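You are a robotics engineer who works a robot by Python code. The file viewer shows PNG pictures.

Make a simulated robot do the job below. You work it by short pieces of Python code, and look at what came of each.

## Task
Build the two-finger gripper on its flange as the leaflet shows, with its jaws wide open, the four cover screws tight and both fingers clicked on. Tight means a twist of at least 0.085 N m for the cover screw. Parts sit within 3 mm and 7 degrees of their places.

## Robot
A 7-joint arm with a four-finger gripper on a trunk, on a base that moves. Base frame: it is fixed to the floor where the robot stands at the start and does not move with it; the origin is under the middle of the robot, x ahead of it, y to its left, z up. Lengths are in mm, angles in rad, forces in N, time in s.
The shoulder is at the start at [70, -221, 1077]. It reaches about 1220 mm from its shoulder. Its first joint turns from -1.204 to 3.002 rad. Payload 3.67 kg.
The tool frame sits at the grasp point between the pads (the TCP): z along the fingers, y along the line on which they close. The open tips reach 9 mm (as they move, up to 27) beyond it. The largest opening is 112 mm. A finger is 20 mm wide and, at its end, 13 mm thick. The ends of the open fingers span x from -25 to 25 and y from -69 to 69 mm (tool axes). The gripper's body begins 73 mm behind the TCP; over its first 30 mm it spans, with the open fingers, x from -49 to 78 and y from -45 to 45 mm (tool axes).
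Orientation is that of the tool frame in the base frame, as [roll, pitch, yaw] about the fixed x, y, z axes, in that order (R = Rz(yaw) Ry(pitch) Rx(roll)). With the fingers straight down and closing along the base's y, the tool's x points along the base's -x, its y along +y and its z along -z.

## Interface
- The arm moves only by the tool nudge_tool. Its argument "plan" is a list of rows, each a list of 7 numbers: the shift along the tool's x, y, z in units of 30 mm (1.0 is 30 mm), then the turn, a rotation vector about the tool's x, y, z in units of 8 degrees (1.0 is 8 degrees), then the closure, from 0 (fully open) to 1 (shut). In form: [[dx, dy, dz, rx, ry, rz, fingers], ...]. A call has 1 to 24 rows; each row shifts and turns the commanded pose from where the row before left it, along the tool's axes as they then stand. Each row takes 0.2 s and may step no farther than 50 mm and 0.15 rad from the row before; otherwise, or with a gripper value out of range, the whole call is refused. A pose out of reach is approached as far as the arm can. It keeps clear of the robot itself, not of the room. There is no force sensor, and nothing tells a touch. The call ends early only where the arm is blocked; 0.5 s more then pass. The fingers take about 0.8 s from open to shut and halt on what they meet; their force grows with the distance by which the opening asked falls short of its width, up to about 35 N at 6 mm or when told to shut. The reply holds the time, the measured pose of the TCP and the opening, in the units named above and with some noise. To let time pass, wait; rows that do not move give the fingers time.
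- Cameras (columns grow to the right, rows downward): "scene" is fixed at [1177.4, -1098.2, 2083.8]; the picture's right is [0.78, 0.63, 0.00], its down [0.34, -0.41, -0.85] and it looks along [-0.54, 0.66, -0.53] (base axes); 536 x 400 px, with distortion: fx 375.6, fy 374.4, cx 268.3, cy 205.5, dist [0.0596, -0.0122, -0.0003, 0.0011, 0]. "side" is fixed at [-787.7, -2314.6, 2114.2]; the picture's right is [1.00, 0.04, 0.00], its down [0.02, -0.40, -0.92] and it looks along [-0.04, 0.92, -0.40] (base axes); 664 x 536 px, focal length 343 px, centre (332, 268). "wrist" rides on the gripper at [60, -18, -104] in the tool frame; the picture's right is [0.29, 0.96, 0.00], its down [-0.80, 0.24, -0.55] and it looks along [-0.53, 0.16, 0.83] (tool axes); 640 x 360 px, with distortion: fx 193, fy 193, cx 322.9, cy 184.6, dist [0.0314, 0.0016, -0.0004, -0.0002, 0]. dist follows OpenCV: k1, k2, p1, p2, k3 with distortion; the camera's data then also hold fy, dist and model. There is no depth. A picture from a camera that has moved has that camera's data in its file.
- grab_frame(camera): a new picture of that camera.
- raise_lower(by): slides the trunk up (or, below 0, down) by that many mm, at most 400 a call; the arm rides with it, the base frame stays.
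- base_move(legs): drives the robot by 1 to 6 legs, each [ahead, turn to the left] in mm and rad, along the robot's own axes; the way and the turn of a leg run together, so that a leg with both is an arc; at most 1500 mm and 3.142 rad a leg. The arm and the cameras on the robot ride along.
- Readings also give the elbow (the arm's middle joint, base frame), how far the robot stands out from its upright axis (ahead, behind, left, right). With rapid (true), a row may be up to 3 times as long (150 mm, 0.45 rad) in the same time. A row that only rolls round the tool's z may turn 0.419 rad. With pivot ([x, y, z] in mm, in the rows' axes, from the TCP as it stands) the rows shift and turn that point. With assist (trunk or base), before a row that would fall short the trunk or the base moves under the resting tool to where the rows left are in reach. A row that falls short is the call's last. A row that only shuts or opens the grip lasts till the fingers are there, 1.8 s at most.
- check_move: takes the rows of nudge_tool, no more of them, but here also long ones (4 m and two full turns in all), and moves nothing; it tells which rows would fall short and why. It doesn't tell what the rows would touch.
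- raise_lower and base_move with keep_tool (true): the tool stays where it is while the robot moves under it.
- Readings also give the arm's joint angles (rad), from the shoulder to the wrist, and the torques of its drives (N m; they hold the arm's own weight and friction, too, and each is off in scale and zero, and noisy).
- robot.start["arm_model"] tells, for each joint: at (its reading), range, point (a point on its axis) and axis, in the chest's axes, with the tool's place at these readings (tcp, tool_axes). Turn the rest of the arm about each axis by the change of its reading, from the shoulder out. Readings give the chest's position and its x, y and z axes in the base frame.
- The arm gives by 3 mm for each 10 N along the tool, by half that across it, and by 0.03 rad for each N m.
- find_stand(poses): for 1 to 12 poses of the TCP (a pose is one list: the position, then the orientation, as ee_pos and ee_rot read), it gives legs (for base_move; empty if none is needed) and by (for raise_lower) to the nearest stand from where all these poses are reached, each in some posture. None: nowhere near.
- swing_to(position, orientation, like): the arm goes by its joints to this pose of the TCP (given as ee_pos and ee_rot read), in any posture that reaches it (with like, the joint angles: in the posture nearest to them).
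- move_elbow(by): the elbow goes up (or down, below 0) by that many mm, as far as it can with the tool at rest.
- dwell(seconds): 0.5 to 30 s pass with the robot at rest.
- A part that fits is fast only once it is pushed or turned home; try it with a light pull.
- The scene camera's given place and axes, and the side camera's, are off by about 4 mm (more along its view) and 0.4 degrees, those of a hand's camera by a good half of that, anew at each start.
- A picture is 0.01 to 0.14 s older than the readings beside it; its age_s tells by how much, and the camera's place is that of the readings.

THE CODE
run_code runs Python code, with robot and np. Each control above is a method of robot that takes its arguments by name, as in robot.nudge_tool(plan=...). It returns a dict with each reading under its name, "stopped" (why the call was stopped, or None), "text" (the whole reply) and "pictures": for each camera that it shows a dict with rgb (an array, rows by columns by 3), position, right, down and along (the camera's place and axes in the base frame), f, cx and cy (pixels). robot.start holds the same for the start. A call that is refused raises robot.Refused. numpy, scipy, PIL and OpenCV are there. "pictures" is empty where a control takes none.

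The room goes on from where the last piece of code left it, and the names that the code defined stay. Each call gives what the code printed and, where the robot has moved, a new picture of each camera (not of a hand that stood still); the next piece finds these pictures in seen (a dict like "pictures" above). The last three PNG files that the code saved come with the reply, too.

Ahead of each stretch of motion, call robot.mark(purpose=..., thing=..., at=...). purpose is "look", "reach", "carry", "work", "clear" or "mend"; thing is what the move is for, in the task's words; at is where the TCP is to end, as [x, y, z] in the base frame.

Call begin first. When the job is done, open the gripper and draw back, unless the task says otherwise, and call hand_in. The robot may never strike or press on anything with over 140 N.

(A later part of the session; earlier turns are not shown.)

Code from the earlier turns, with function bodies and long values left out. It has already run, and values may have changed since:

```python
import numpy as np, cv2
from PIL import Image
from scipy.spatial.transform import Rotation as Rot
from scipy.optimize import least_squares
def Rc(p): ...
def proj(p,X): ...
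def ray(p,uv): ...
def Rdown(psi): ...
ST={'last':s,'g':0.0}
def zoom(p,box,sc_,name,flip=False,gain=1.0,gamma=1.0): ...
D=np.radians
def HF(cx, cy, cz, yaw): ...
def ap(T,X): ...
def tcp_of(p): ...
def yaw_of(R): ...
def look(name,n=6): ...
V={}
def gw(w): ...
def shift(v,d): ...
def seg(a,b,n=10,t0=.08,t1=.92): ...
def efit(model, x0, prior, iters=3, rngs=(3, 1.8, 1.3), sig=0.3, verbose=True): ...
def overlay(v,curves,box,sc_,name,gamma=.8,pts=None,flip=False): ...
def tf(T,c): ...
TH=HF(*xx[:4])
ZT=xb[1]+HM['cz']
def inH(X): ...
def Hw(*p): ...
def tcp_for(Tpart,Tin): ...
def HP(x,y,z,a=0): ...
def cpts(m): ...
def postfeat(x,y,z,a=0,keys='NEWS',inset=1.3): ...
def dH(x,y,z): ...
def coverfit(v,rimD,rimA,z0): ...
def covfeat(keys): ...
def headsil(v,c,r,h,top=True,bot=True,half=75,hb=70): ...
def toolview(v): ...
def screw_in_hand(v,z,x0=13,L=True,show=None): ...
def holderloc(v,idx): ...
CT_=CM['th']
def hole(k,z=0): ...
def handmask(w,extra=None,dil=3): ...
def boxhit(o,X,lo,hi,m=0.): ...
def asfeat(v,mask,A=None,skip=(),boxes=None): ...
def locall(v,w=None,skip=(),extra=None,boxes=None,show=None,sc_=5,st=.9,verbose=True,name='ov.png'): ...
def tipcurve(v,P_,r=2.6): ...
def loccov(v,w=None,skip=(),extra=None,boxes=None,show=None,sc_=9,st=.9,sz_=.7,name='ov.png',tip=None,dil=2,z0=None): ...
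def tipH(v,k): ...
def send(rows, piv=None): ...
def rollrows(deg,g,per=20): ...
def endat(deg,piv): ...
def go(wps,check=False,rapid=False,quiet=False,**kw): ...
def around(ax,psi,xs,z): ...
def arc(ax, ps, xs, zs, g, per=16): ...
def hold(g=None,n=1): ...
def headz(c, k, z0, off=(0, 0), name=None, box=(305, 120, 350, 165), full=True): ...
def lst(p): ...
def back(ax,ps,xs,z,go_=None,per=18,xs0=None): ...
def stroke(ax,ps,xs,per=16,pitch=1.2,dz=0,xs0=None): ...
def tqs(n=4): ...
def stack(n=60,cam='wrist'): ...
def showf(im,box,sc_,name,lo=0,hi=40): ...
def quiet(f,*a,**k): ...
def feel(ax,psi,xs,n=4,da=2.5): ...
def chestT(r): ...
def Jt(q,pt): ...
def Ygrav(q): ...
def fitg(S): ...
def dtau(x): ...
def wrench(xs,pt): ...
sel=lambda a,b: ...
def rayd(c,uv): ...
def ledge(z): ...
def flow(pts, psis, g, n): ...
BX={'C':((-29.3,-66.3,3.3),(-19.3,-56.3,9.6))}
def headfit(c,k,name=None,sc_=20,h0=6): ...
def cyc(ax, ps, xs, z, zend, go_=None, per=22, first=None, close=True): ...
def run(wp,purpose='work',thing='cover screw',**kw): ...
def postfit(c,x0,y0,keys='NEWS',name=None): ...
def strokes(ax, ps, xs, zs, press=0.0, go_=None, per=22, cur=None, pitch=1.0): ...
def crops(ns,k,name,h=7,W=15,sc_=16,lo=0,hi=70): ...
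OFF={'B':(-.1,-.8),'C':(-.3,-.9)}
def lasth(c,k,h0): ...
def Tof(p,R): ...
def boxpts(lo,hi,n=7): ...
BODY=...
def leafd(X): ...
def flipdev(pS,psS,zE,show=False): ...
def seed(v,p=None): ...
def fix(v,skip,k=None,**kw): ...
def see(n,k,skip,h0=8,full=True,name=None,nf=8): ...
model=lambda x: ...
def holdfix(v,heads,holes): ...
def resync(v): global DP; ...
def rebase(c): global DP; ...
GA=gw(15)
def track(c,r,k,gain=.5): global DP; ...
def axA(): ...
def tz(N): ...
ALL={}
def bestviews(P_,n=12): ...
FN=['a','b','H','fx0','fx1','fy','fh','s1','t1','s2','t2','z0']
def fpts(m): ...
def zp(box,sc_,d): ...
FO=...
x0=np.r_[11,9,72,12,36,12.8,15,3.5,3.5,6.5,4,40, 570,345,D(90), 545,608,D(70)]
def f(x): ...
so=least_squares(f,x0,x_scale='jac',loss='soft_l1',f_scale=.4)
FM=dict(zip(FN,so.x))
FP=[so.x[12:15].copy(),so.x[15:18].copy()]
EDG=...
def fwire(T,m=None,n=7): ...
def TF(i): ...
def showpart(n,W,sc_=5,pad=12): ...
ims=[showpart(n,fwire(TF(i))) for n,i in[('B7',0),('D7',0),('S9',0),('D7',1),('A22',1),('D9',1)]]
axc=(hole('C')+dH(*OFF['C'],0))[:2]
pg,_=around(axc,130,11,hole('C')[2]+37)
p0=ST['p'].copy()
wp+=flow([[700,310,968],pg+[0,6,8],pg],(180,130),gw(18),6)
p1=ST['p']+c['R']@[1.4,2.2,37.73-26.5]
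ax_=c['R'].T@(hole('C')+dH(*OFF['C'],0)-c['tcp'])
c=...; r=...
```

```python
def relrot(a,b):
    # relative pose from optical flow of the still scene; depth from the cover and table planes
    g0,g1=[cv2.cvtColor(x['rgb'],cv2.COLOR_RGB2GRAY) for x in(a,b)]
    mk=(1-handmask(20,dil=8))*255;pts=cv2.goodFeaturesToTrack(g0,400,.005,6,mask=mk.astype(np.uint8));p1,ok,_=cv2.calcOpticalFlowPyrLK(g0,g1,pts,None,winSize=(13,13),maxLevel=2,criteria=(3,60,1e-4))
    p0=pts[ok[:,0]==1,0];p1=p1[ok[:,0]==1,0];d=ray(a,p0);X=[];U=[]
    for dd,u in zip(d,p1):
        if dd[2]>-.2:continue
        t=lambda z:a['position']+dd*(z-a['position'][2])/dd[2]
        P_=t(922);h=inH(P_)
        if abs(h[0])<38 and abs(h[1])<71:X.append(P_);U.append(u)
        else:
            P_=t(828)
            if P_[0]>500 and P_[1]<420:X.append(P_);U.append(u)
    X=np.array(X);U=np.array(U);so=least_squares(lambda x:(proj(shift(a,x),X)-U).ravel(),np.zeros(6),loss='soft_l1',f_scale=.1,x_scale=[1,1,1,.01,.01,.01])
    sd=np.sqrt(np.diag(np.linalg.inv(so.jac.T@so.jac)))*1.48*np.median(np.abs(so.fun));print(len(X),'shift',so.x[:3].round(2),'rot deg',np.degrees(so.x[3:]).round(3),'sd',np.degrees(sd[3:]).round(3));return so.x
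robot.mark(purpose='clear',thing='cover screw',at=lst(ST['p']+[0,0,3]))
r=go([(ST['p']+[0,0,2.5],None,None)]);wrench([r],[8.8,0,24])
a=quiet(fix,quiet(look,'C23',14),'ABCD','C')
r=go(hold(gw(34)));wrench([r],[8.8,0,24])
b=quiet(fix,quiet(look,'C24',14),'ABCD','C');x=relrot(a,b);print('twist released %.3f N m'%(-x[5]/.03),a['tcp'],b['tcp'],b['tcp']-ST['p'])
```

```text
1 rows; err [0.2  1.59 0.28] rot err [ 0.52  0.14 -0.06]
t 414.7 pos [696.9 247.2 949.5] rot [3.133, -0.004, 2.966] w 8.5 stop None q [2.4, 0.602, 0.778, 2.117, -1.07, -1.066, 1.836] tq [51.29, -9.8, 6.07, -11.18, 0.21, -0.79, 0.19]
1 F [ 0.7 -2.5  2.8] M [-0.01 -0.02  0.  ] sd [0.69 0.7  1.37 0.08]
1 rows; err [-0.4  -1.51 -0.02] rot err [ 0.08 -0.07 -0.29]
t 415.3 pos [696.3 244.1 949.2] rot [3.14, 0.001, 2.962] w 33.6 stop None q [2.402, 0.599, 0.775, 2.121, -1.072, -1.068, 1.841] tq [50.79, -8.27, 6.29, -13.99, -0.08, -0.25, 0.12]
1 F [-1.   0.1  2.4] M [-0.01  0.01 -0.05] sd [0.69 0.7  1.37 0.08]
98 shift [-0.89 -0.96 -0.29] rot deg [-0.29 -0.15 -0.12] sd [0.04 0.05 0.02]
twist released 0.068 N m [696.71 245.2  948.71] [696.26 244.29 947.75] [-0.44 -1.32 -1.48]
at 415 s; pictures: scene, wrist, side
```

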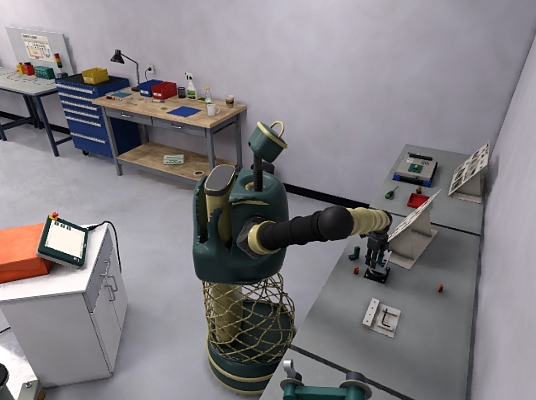

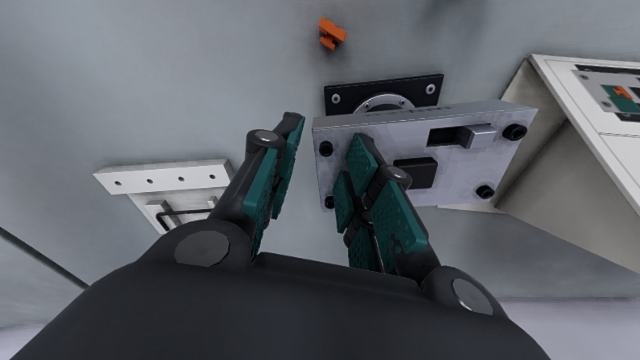

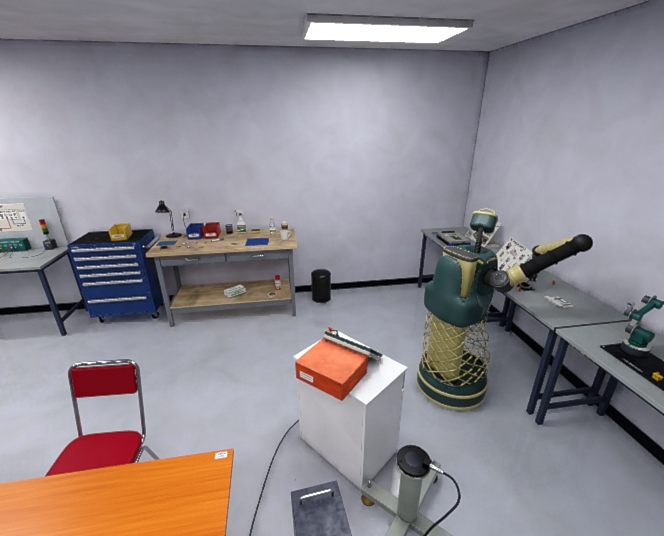

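```python
rebase(b);ST['p']=ST['p']+[0,0,-.5]
PF1=np.degrees(FP[0][2])-90;ZG=ZT+FM['fh']+28.1+1.0
pg,_=around(FP[0][:2],PF1,15,ZG+45)
wp=[(ST['p']+[-3,2,21],None,None)];p0=ST['p'].copy();ST['p']=wp[0][0]
wp+=flow([[640,290,970],[588,333,945],pg],(-10,PF1),gw(36),5);ST['p']=p0
print([lst(w[0]) for w in wp])
robot.mark(purpose='reach',thing='finger',at=lst(pg-[0,0,45]))
r=go(wp,step=49.5)
v=look('F1');ALL['F1']=v
Image.fromarray(showpart(v,fwire(TF(0)))).resize((1200,1000),Image.LANCZOS).save('a.png')
```

```text
[[693.3, 246.3, 968.2], [664.5, 269.8, 969.8], [636.6, 292.8, 969.9], [605.9, 318.3, 959.7], [585.8, 334.8, 941.2], [578.0, 340.9, 910.2]]
6 rows; err [0.32 0.18 1.74] rot err [-0.11  0.21 -0.02]
t 417.0 pos [578.3 341.1 911.9] rot [-3.138, -0.002, 2.554] w 36.4 stop None q [2.386, 0.278, 0.819, 2.135, -0.986, -0.867, 2.463] tq [53.56, -2.21, 4.84, -13.39, -0.17, -0.14, 0.15]
F1 cam-tcp [577.87 340.45 911.52] yaw -33.66 tilt [-0.3 -0.1] | -read [-0.43 -0.65 -0.38] | -cmd [-0.11 -0.47  1.36]
at 417 s; pictures: scene, wrist, side, a.png
```

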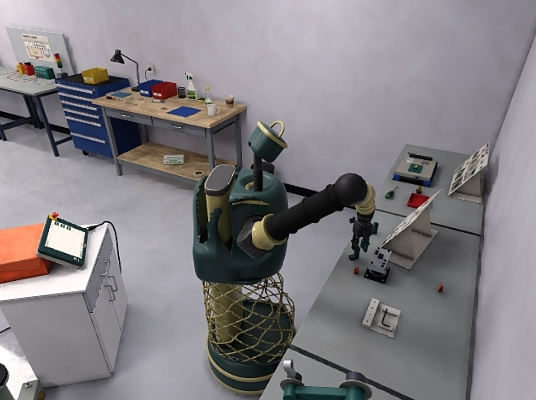

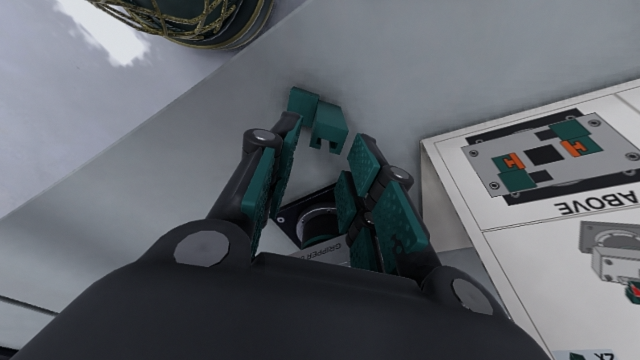

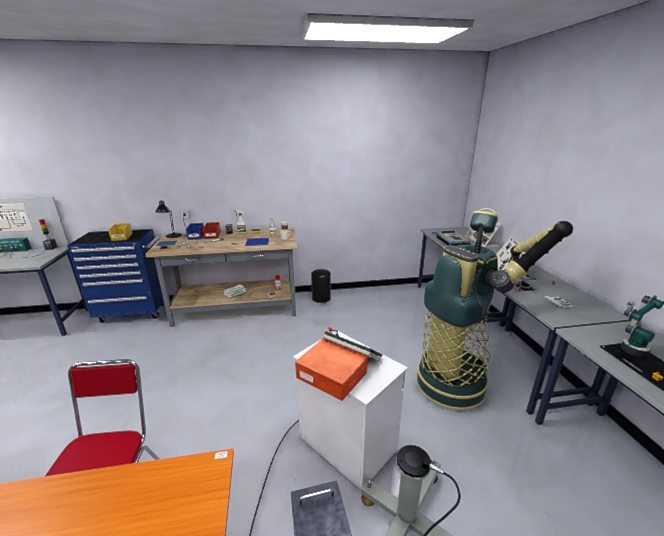

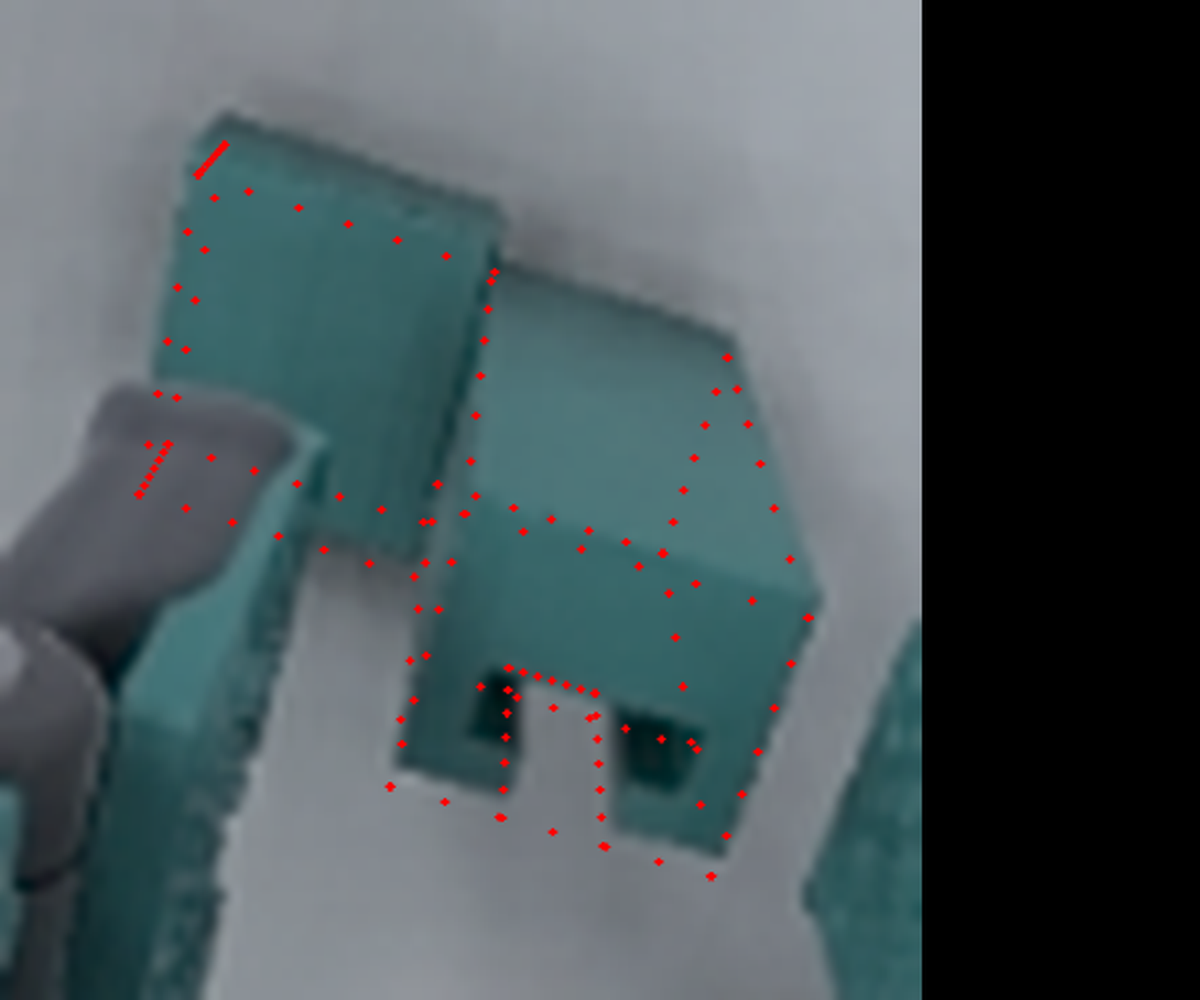

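```python
zoom(V['F1'],(420,100,640,230),6,'a.png',gamma=.8)
```

```text
at 417 s; pictures: a.png
```

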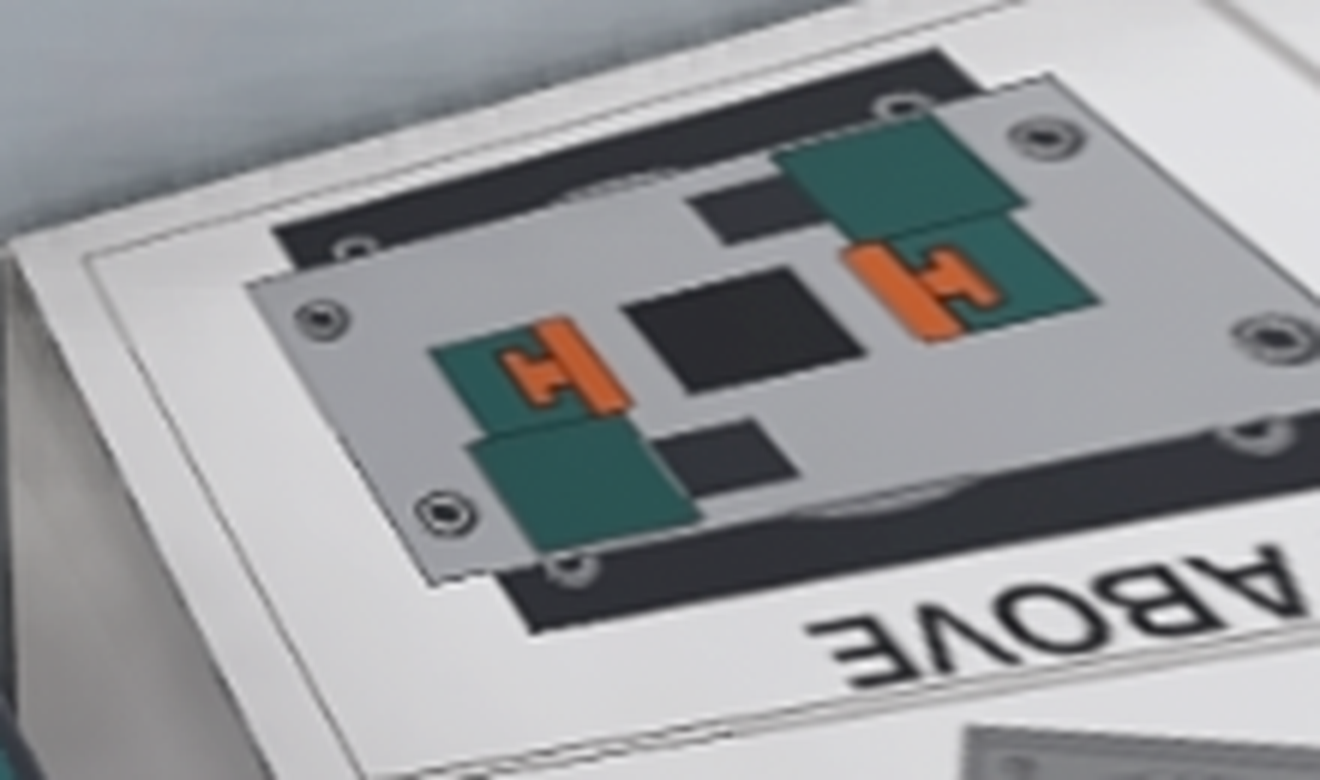

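```python
zb=lambda u:np.array([420,100])+np.array(u,float)/6-.5
und=lambda U:(lambda d:d[:,:2]/d[:,2:])(ray(V['F1'],np.array(U))@Rc(V['F1']).T)
src=und([zb(u) for u in[(322,318),(445,513),(1045,137),(1275,338)]]);dst=np.array([(-23.86,-60.6),(23.86,-60.6),(-23.86,60.6),(23.86,60.6)])
Hm,_=cv2.findHomography(src,dst)
for n,u in dict(cover=[(247,285),(432,585),(1050,72)],footB=[(465,443),(545,555),(705,518)],upB=[(428,348),(527,325)],footD=[(770,155),(930,113),(1027,203)],upD=[(1102,302),(965,332)],padD=[(840,253),(925,342)],slot=[(687,200),(725,245),(755,417),(800,475)]).items():
    print(n,cv2.perspectiveTransform(und([zb(a) for a in u])[None],Hm)[0].round(1).tolist())
def fboxes(m):
    a,b,H=m['a'],m['b'],m['H'];y1=-b+m['t1'];y2=y1+m['t2']
    return [((-a,y2,0),(a,b,H)),((-a,-b,0),(a,y2,m['z0'])),((-a,-b,0),(-m['s2'],y2,H)),((m['s2'],-b,0),(a,y2,H)),((-a,-b,0),(-m['s1'],y1,H)),((m['s1'],-b,0),(a,y1,H)),((-m['fx1'],-m['fy'],0),(-m['fx0'],m['fy'],m['fh']))]
EDF=['Tfl Sl','Sr Tfr','Tfr Tbr','Tbr Tbl','Tbl Tfl','Tfl Bfl','Tfr Bfr','Tbr Bbr','Tbl Bbl','Bfl Bfr','Bfr Bbr','Bbr Bbl','Ffl Ffr','Ffl Fbl','Fbl Fbr','Gfl Gfr','Gfl Gbl','Gbl Gbr','Ffl Gfl','Fbl Gbl','Sl Zl','Sr Zr','Zl Zr','Hbl Hbr','Hbl Hfl','Hbr Hfr','Hfl Ll','Hfr Lr']
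def pedges(P_,E,sp=2.2):
    out=[]
    for e in E:
        a,b=[P_[k] for k in e.split()];n=max(2,min(14,int(np.linalg.norm(b-a)/sp)));L=np.linalg.norm(b-a);t=min(.3,1.3/L);out.append((e,a,b,n,t))
    return out
def visible(c,T,P_,E,boxes,mk=None,occ=()):
    o=ap(np.linalg.inv(T),c['position']).ravel();fs=[]
    for e,a,b,n,t in pedges(P_,E):
        X,_=seg(a,b,n,t,1-t);ok=np.ones(n,bool)
        for lo,hi in boxes:ok&=~boxhit(o,X,lo,hi,-.12)
        W=ap(T,X)
        for To,lo,hi in occ:Ti=np.linalg.inv(To);ok&=~boxhit(ap(Ti,c['position']).ravel(),ap(Ti,W),lo,hi,1.5)
        u=proj(c,W);ok&=(u[:,0]>3)&(u[:,0]<636)&(u[:,1]>3)&(u[:,1]<356)&((W-c['position'])@Rc(c)[2]>20)
        if mk is not None:ui=np.clip(np.round(u).astype(int),0,[639,359]);ok&=mk[ui[:,1],ui[:,0]]==0
        fs.append([e,n,t,ok,u])
    for i,f_ in enumerate(fs):   # drop points that lie near another visible edge
        for j,g_ in enumerate(fs):
            if i!=j and g_[3].any():
                A_,B_=g_[4][g_[3]][0],g_[4][g_[3]][-1];d=B_-A_;s=np.clip((f_[4]-A_)@d/(d@d+1e-9),0,1);f_.append(np.linalg.norm(f_[4]-A_-s[:,None]*d,axis=1)<2.2)
    return [(f_[0],f_[1],f_[2],f_[3]&~np.any(f_[5:],0)) for f_ in fs if (f_[3]&~np.any(f_[5:],0)).any()]
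def feats(c,T,P_,vis):
    out=[]
    for e,n,t,ok in vis:
        a,b=[P_[k] for k in e.split()];X,Tn=seg(a,b,n,t,1-t);out.append((c,*tf(T,(X[ok],Tn[ok])),0,'gray'))
    return out
def poly(*P_):
    mk=np.zeros((360,640),np.uint8)
    for p in P_:cv2.fillPoly(mk,[np.array(p,np.int32)],1)
    return mk
MF1=poly([(283,110),(303,112),(304,120),(285,200),(230,200)],[(352,135),(400,135),(400,230),(340,230)])
# camera errors: none in the two views fixed on the cover, free in the others
VS=[('B7',0,None),('D7',0,None),('D7',1,None),('F1',0,MF1),('S9',0,handmask(10))]
def unpack(x):return dict(zip(FN,x)),[HF(x[12+3*i],x[13+3*i],ZT,x[14+3*i]) for i in(0,1)],{n:shift(ALL[n],x[18+6*j:24+6*j]) for j,n in enumerate(['B7','D7','F1','S9'])}
x=np.r_[[FM[k] for k in FN],FP[0],FP[1],np.zeros(24)];x[30:33]=[-1.1,.2,0]
for it in range(2):
    m,Ts,cs=unpack(x);VIS=[visible(cs[n],Ts[i],fpts(m),EDF,fboxes(m),mk) for n,i,mk in VS]
    def model(x):
        m,Ts,cs=unpack(x);P_=fpts(m);return sum([feats(cs[n],Ts[i],P_,vi) for (n,i,mk),vi in zip(VS,VIS)],[])
    x0=x.copy();sg=np.r_[[.25]*3,[.0015]*3]
    x,sd,M=efit(model,x,lambda x:np.r_[(x[:12]-x0[:12])/1.5,(x[3]-x[0])/.1,x[18:24]/sg,x[24:30]/sg,x[30:36]/(sg*[6,6,4,1,1,1]),x[36:42]/sg],rngs=(2.5,1.6,1.2),verbose=False)
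m,Ts,cs=unpack(x);print({k:(round(v,2),round(s_,2)) for (k,v),s_ in zip(m.items(),sd)});print(x[12:14],np.degrees(x[14]),x[15:17],np.degrees(x[17]),x[30:33])
ims=[]
for (n,i,mk),vi in list(zip(VS,VIS))[:4]:ims.append(showpart(cs[n],[a[1] for a in feats(cs[n],Ts[i],fpts(m),vi)]))
Image.fromarray(np.vstack([np.hstack(ims[:2]),np.hstack(ims[2:])])).save('a.png')
```

```text
cover [[-36.3, -69.9], [37.1, -69.3], [-37.3, 69.6]]
footB [[10.7, -50.8], [35.8, -50.1], [35.0, -24.6]]
upB [[-11.2, -46.7], [-11.0, -29.2]]
footD [[-35.0, 24.6], [-35.1, 50.2], [-11.4, 50.3]]
upD [[10.9, 46.8], [10.9, 27.8]]
padD [[-10.3, 21.8], [11.1, 21.9]]
slot [[-29.7, 7.9], [-17.8, 7.8], [18.2, -7.6], [30.7, -8.0]]
{'a': (np.float64(10.74), np.float64(0.03)), 'b': (np.float64(8.67), np.float64(0.03)), 'H': (np.float64(69.14), np.float64(0.11)), 'fx0': (np.float64(10.74), np.float64(0.1)), 'fx1': (np.float64(34.88), np.float64(0.08)), 'fy': (np.float64(12.55), np.float64(0.05)), 'fh': (np.float64(16.72), np.float64(0.12)), 's1': (np.float64(3.46), np.float64(0.03)), 't1': (np.float64(3.17), np.float64(0.08)), 's2': (np.float64(6.94), np.float64(0.06)), 't2': (np.float64(4.48), np.float64(0.09)), 'z0': (np.float64(41.36), np.float64(0.18))}
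[565.6  349.05] 56.06474842290108 [540.4 606. ] 46.3247691899173 [ 1.41 -1.01 -1.01]
at 417 s; pictures: a.png
```

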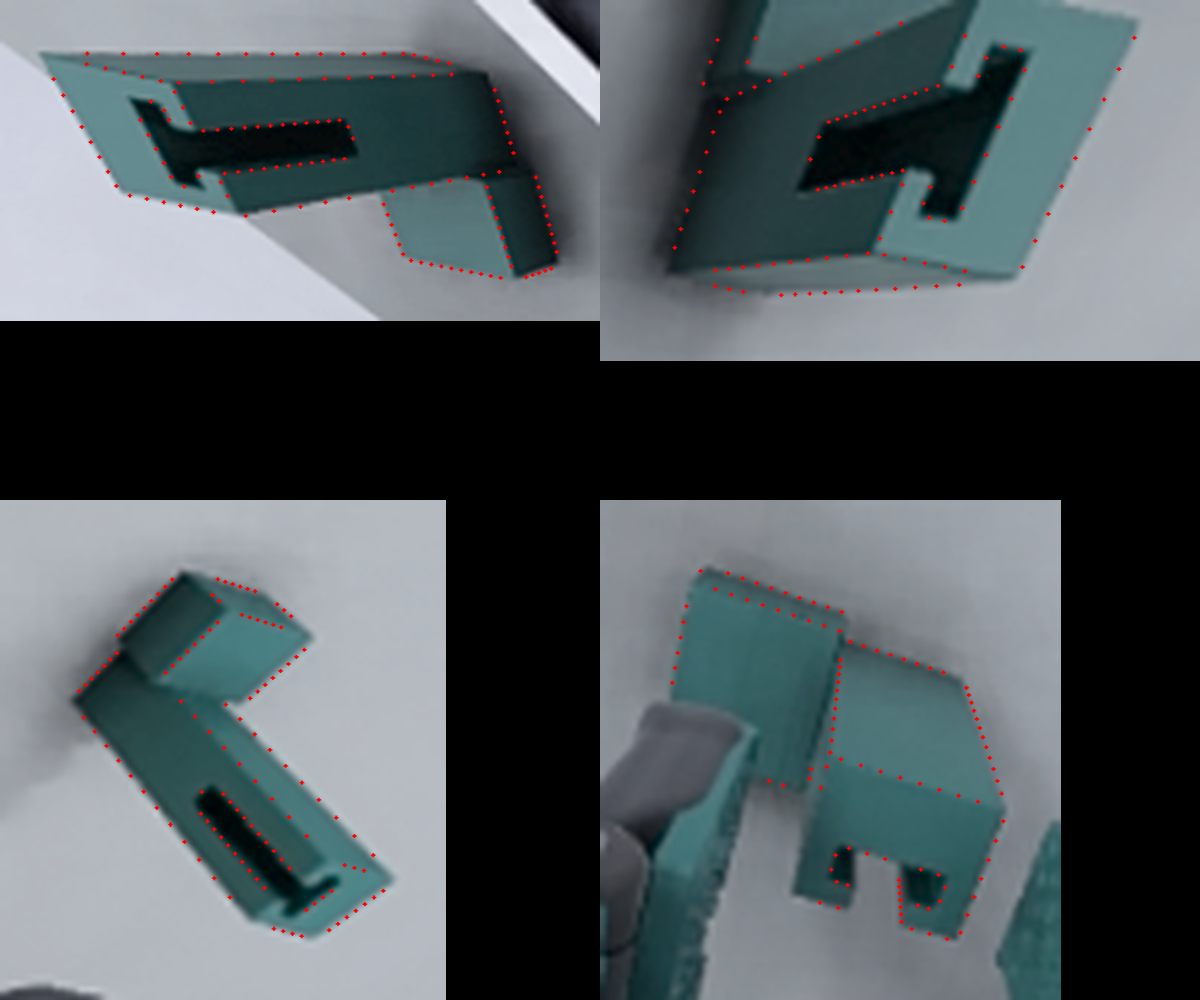

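```python
FM=m;FP=[x[12:15].copy(),x[15:18].copy()];SOCK=24.2
def withcam(v,x):
    c=shift(v,x);c['raw']=shift(v['raw'],x);c['tcp'],c['R']=tcp_of(c['raw']);return c
c=withcam(V['F1'],x[30:36]);print(c['tcp'],yaw_of(c['R']));rebase(c)
PF1=np.degrees(FP[0][2])-90;ZG=ZT+FM['fh']+28.1+.9
pg,Rg_=around(FP[0][:2],PF1,15,ZG)
r=go([(pg+[0,0,20],Rg_,None),(pg,Rg_,None)])
v=look('F2');zoom(v,(230,60,430,220),6,'a.png',gamma=.6)
```

```text
[579.55 339.24 910.7 ] -33.67187198592949
2 rows; err [-0.95  2.12  1.84] rot err [-0.08  0.26  0.5 ]
t 417.8 pos [577.1 342.8 867.9] rot [-3.138, -0.003, 2.558] w 36.4 stop None q [2.344, 0.23, 0.766, 2.143, -1.042, -0.784, 2.499] tq [55.75, -2.67, 4.44, -12.44, -0.18, -0.28, 0.13]
F2 cam-tcp [576.55 341.85 867.25] yaw -33.53 tilt [-0.28 -0.12] | -read [-0.55 -0.95 -0.65] | -cmd [-1.5   1.17  1.19]
at 418 s; pictures: scene, wrist, side, a.png
```

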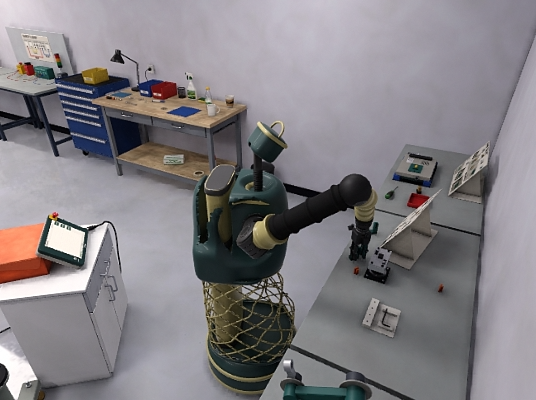

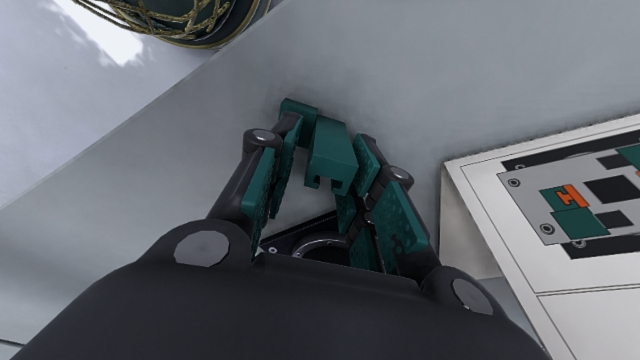

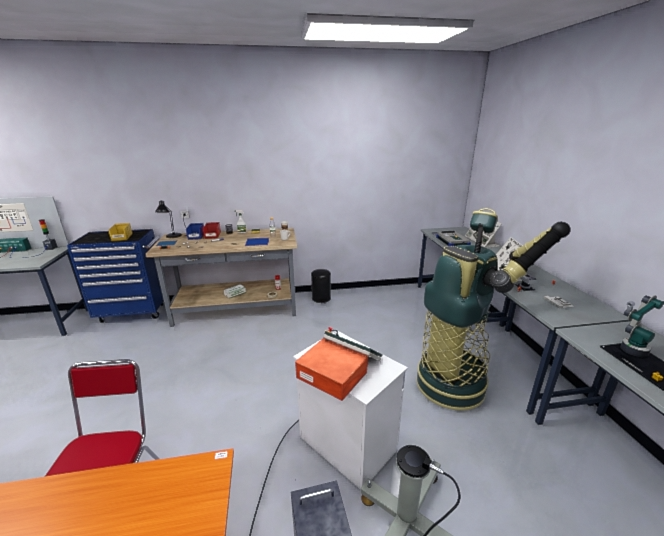

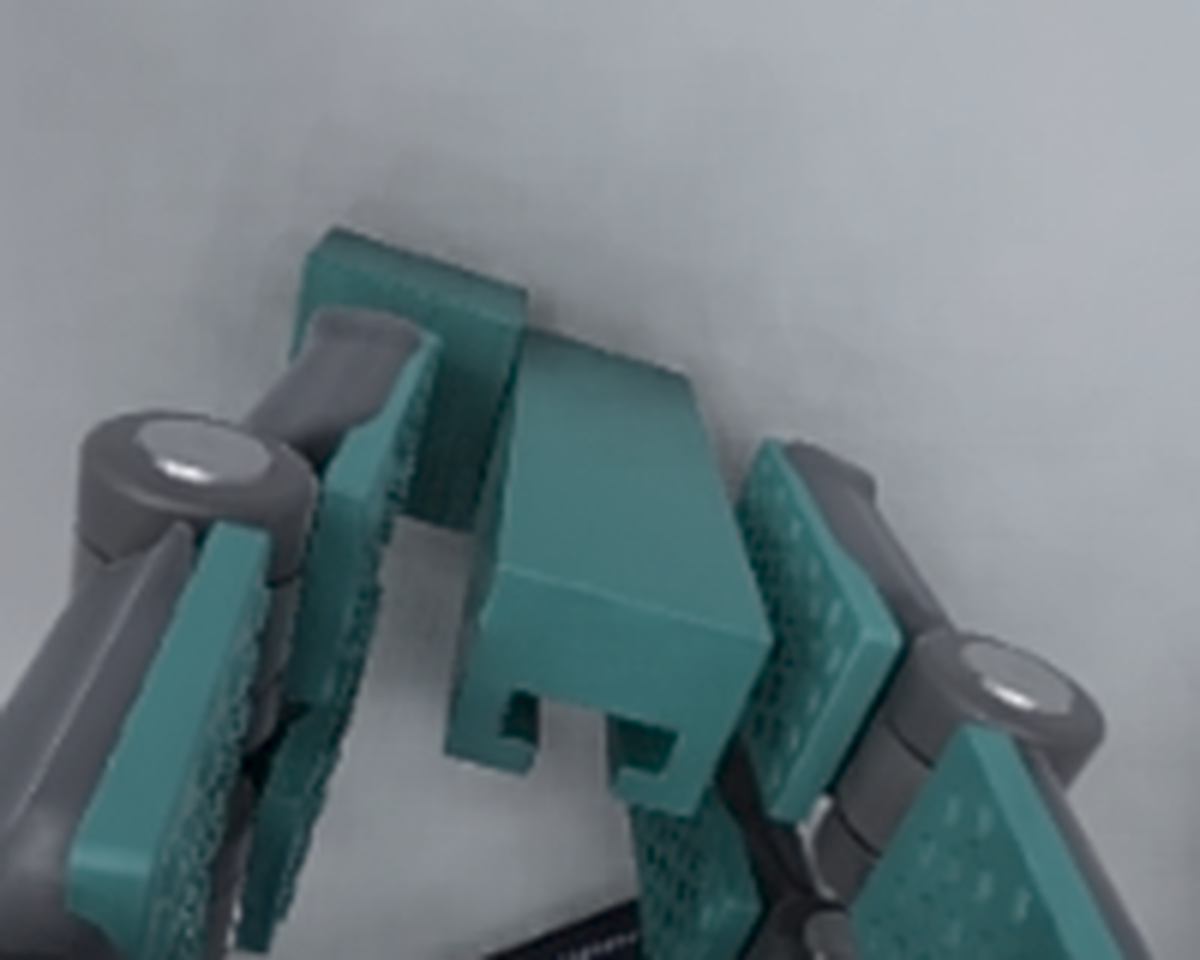

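```python
def intool(v,T0_,P_,E,boxes,mk,prior,name=None,rngs=(2.5,1.6,1.2),sc_=None):
    # pose of a part in the tool frame from its edges
    c=toolview(v);c['position']=np.array(c['position'],float)
    def T_(x):
        T=T0_.copy();T[:3,:3]=Rot.from_rotvec(x[3:6]).as_matrix()@T0_[:3,:3];T[:3,3]=T0_[:3,3]+x[:3];return T
    x=np.zeros(6)
    for it in range(2):
        vi=visible(c,T_(x),P_,E,boxes,mk);model=lambda x:feats(c,T_(x),P_,vi)
        x,sd,M=efit(model,x,lambda x:x/prior,rngs=rngs,verbose=False)
    T=T_(x);res=[(e[0].replace(' ','-'),round(float((((proj(c,a[1])-m_[0])*m_[1]).sum(1)[m_[2]>0]).mean()),1) if (m_[2]>0).any() else None) for e,a,m_ in zip(vi,model(x),M)]
    print('in tool',T[:3,3].round(2),'drot',np.degrees(x[3:]).round(2),'sd',sd[:3].round(2),np.degrees(sd[3:]).round(2),res)
    if name:Image.fromarray(showpart(c,[a[1] for a in model(x)])).resize((1080,900),Image.LANCZOS).save(name)
    return T
Ttool=lambda p,R:Tof(p,R)
MF2=poly([(280,110),(304,112),(304,120),(280,220),(225,220)])
Ti0=np.linalg.inv(Tof(pg,Rg_))@TF(0);print(Ti0.round(2))
Ti=intool(V['F2'],Ti0,fpts(FM),EDF,fboxes(FM),MF2,np.array([2,2,2,.01,.01,.02]),'a.png')
```

```text
[[ 0.    1.    0.   15.  ]
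 [ 1.    0.    0.    0.  ]
 [ 0.    0.   -1.   45.72]
 [ 0.    0.    0.    1.  ]]
in tool [15.2   1.13 46.65] drot [-0.2   0.27  0.13] sd [0.07 0.07 0.18] [0.08 0.08 0.14] [('Tfl-Sl', 0.1), ('Sr-Tfr', -0.1), ('Tfr-Tbr', 0.0), ('Tbr-Tbl', 0.3), ('Tbl-Tfl', -0.0), ('Tfl-Bfl', 0.1), ('Tbr-Bbr', -0.2), ('Tbl-Bbl', -0.0), ('Bbr-Bbl', -0.0), ('Ffl-Ffr', -0.1), ('Ffl-Fbl', 0.2), ('Fbl-Fbr', -0.5), ('Gbl-Gbr', 0.1), ('Fbl-Gbl', -0.0), ('Sr-Zr', -0.0), ('Hbl-Hbr', 0.2), ('Hbl-Hfl', 0.1), ('Hbr-Hfr', -0.1), ('Hfl-Ll', 0.3), ('Hfr-Lr', -0.4)]
at 418 s; pictures: a.png
```

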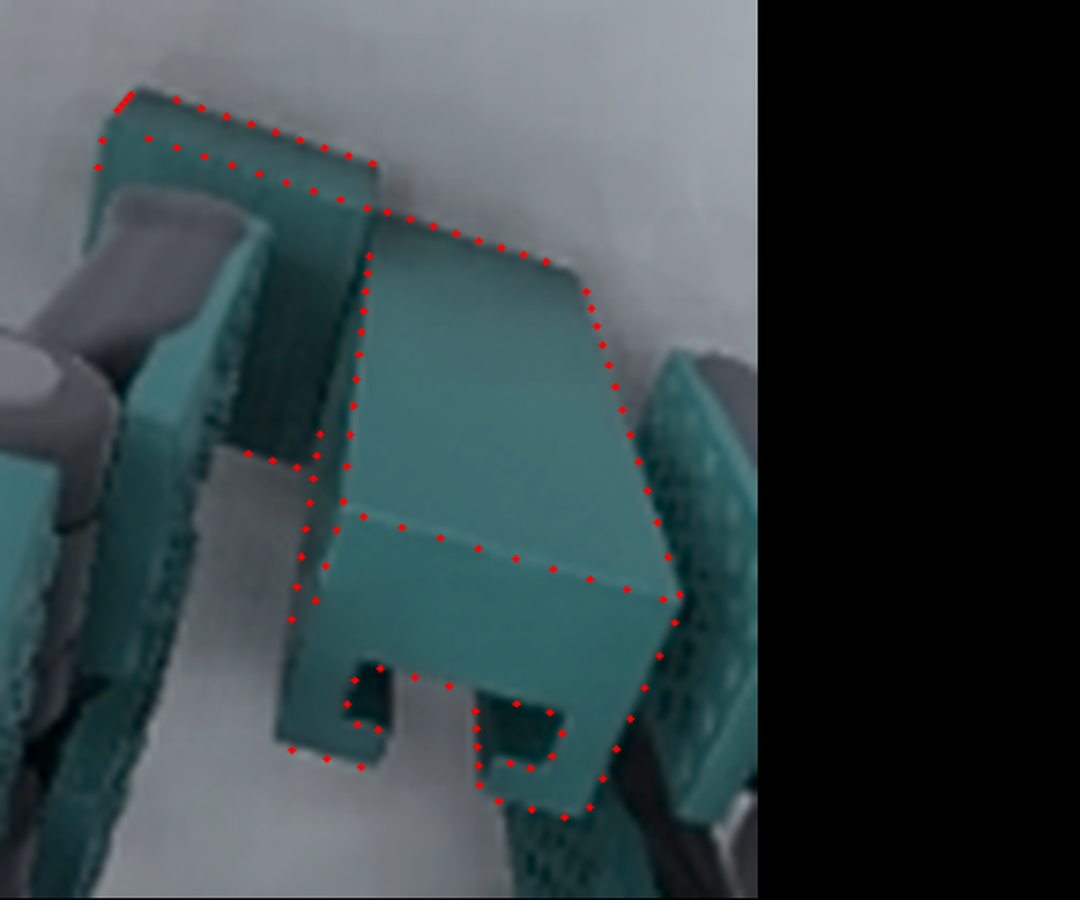

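```python
p1=ST['p']+ST['R']@[0,1.1,1.2]
r=go([(p1,None,None),(p1,None,None),(p1,None,1.0)])
robot.mark(purpose='carry',thing='finger',at=lst(Hw(0,-52,CT_+45)))
r=go([(ST['p']+[0,0,25],None,None,14)])
v=look('F3');MF3=poly([(290,110),(314,112),(314,122),(300,185),(290,230),(230,230)])
Ti0[:3,3]=[15.2,0,45.5];Ti=intool(v,Ti0,fpts(FM),EDF,fboxes(FM),MF3,np.array([2,.5,2,.005,.02,.01]),'a.png')
```

```text
3 rows; err [-0.76  0.41  0.84] rot err [0.04 0.32 0.5 ]
t 418.8 pos [577.9 342.  865.7] rot [-3.139, -0.005, 2.558] w 22.0 stop None q [2.337, 0.232, 0.77, 2.138, -1.047, -0.787, 2.503] tq [55.0, -1.96, 4.14, -12.68, -0.16, -0.27, 0.19]
2 rows; err [-0.36  0.31  1.74] rot err [-0.03  0.23  0.5 ]
t 419.6 pos [578.3 341.9 891.6] rot [-3.139, -0.003, 2.558] w 22.0 stop None q [2.365, 0.257, 0.794, 2.136, -1.011, -0.829, 2.475] tq [54.27, -1.34, 5.71, -14.48, -0.01, -0.3, 0.23]
F3 cam-tcp [579.05 342.81 890.57] yaw -33.63 tilt [-0.26 -0.14] | -read [ 0.75  0.91 -1.03] | -cmd [0.39 1.21 0.71]
in tool [15.08 -0.09 45.82] drot [-0.06  0.29  0.26] sd [0.06 0.06 0.17] [0.08 0.08 0.14] [('Tfl-Sl', -0.1), ('Sr-Tfr', -0.3), ('Tfr-Tbr', 0.4), ('Tbr-Tbl', 0.3), ('Tbl-Tfl', -0.1), ('Tbr-Bbr', -0.1), ('Tbl-Bbl', -0.1), ('Bbr-Bbl', 0.0), ('Ffl-Ffr', -0.2), ('Ffl-Fbl', 0.2), ('Fbl-Fbr', 0.2), ('Gbl-Gbr', -0.0), ('Fbl-Gbl', -0.3), ('Sr-Zr', -0.7), ('Hbl-Hbr', 0.2), ('Hbl-Hfl', 0.2), ('Hbr-Hfr', 0.0), ('Hfl-Ll', 0.1), ('Hfr-Lr', -0.4)]
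at 420 s; pictures: scene, wrist, side, a.png
```

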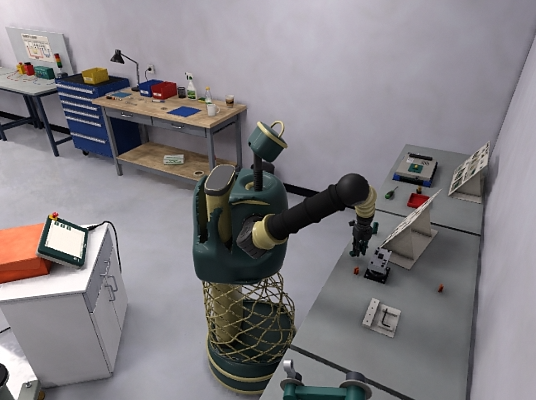

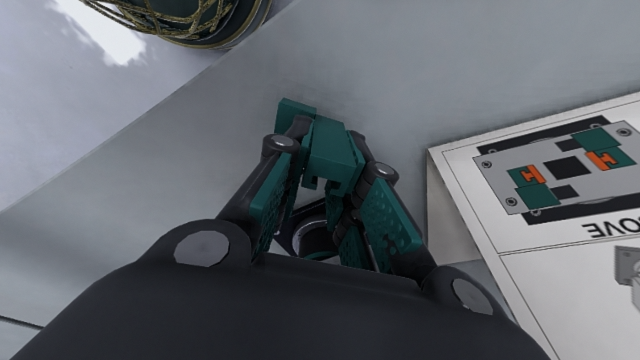

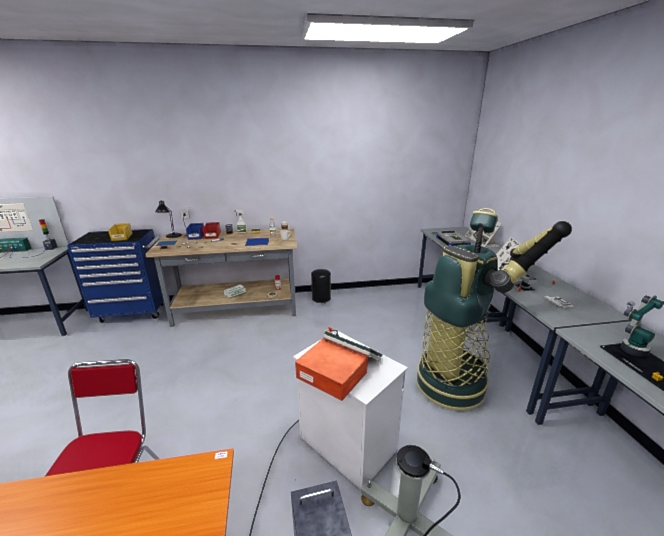

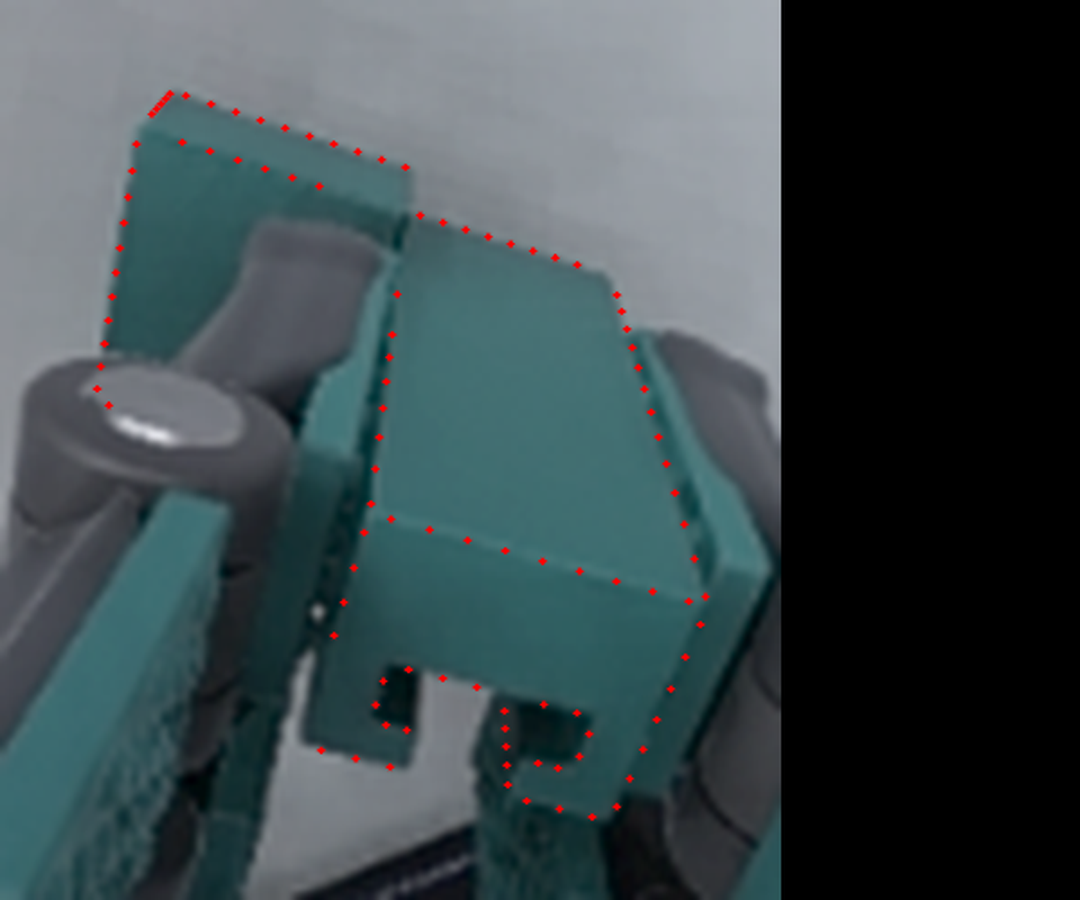

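```python
PSTB=np.array([24.05,-37.7]);PSTD=np.array([-24.6,35.7])
def fgoal(post,z):
    return HP(post[0]-SOCK,post[1],z,180) if post[1]<0 else HP(post[0]+SOCK,post[1],z,0)
pg,Rg_=tcp_for(fgoal(PSTB,19),Ti);psg=yaw_of(Rg_);print(pg,psg,Rg_[:2,2]*57.3)
wp=flow([[588,333,950],[635,308,993],[690,293,994],pg],(yaw_of(ST['R']),psg),1.0,12);wp[-1]=(pg,Rg_,1.0)
for w in wp:
    X=ap(Tof(w[0],w[1])@Ti,np.array(list(fpts(FM).values())));h=inH(X);print(lst(w[0]),round(h[:,2].min(),1),round(h[:,0].max(),1),end=' | ')
robot.mark(purpose='carry',thing='finger',at=lst(pg-[0,0,15.7]))
r=go(wp,rapid=True,astep=.3)
v=look('F4');zoom(v,(200,40,440,240),5,'a.png',gamma=.7)
```

```text
[703.59 289.46 982.38] 101.72021296338262 [-0.   0.3]
Traceback (most recent call last):
  File "code169", line 7, in <module>
    X=ap(Tof(w[0],w[1])@Ti,np.array(list(fpts(FM).values())));h=inH(X);print(lst(w[0]),round(h[:,2].min(),1),round(h[:,0].max(),1),end=' | ')
                                                                                             ~^^^^^
IndexError: too many indices for array: array is 1-dimensional, but 2 were indexed
at 420 s; pictures: none, as the robot has not moved
```

```python
THi=np.linalg.inv(TH)
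for w in wp:
    h=ap(THi@Tof(w[0],w[1])@Ti,np.array(list(fpts(FM).values())));print(lst(w[0]),round(h[:,2].min(),1),round(h[:,0].max(),1),end=' | ')
    assert h[:,2].min()>17 or h[:,0].max()<-45
robot.mark(purpose='carry',thing='finger',at=lst(pg-[0,0,15.7]))
r=go(wp,rapid=True,astep=.3)
v=look('F4');zoom(v,(200,40,440,240),5,'a.png',gamma=.7)
```

```text
[579.6, 340.4, 909.2] -54.2 -110.8 | [582.2, 337.9, 927.0] -36.4 -111.2 | [585.9, 334.7, 942.9] -20.5 -110.5 | [591.1, 330.8, 957.2] -6.2 -105.0 | [601.6, 324.3, 972.2] 8.8 -89.2 | [615.7, 316.7, 985.1] 21.7 -70.2 | [630.8, 309.7, 992.4] 29.0 -50.4 | [646.4, 304.2, 993.4] 30.0 -30.5 | [664.6, 299.3, 993.8] 30.4 -8.9 | [681.8, 295.1, 994.0] 30.6 10.9 | [694.5, 291.8, 992.6] 29.2 25.1 | [703.6, 289.5, 982.4] 19.0 34.7 | 12 rows; err [0.01 1.24 1.32] rot err [-0.23  0.22  0.19]
t 422.5 pos [703.6 290.7 983.7] rot [3.138, 0.002, -1.363] w 22.0 stop None q [2.143, 0.665, 1.15, 2.014, -1.18, -1.349, -0.019] tq [57.71, -8.09, 9.52, -12.13, -0.04, -0.14, 0.14]
F4 cam-tcp [704.31 291.32 983.13] yaw 101.85 tilt [-0.14  0.16] | -read [ 0.71  0.62 -0.57] | -cmd [0.71 1.86 0.75]
at 422 s; pictures: scene, wrist, side, a.png
```

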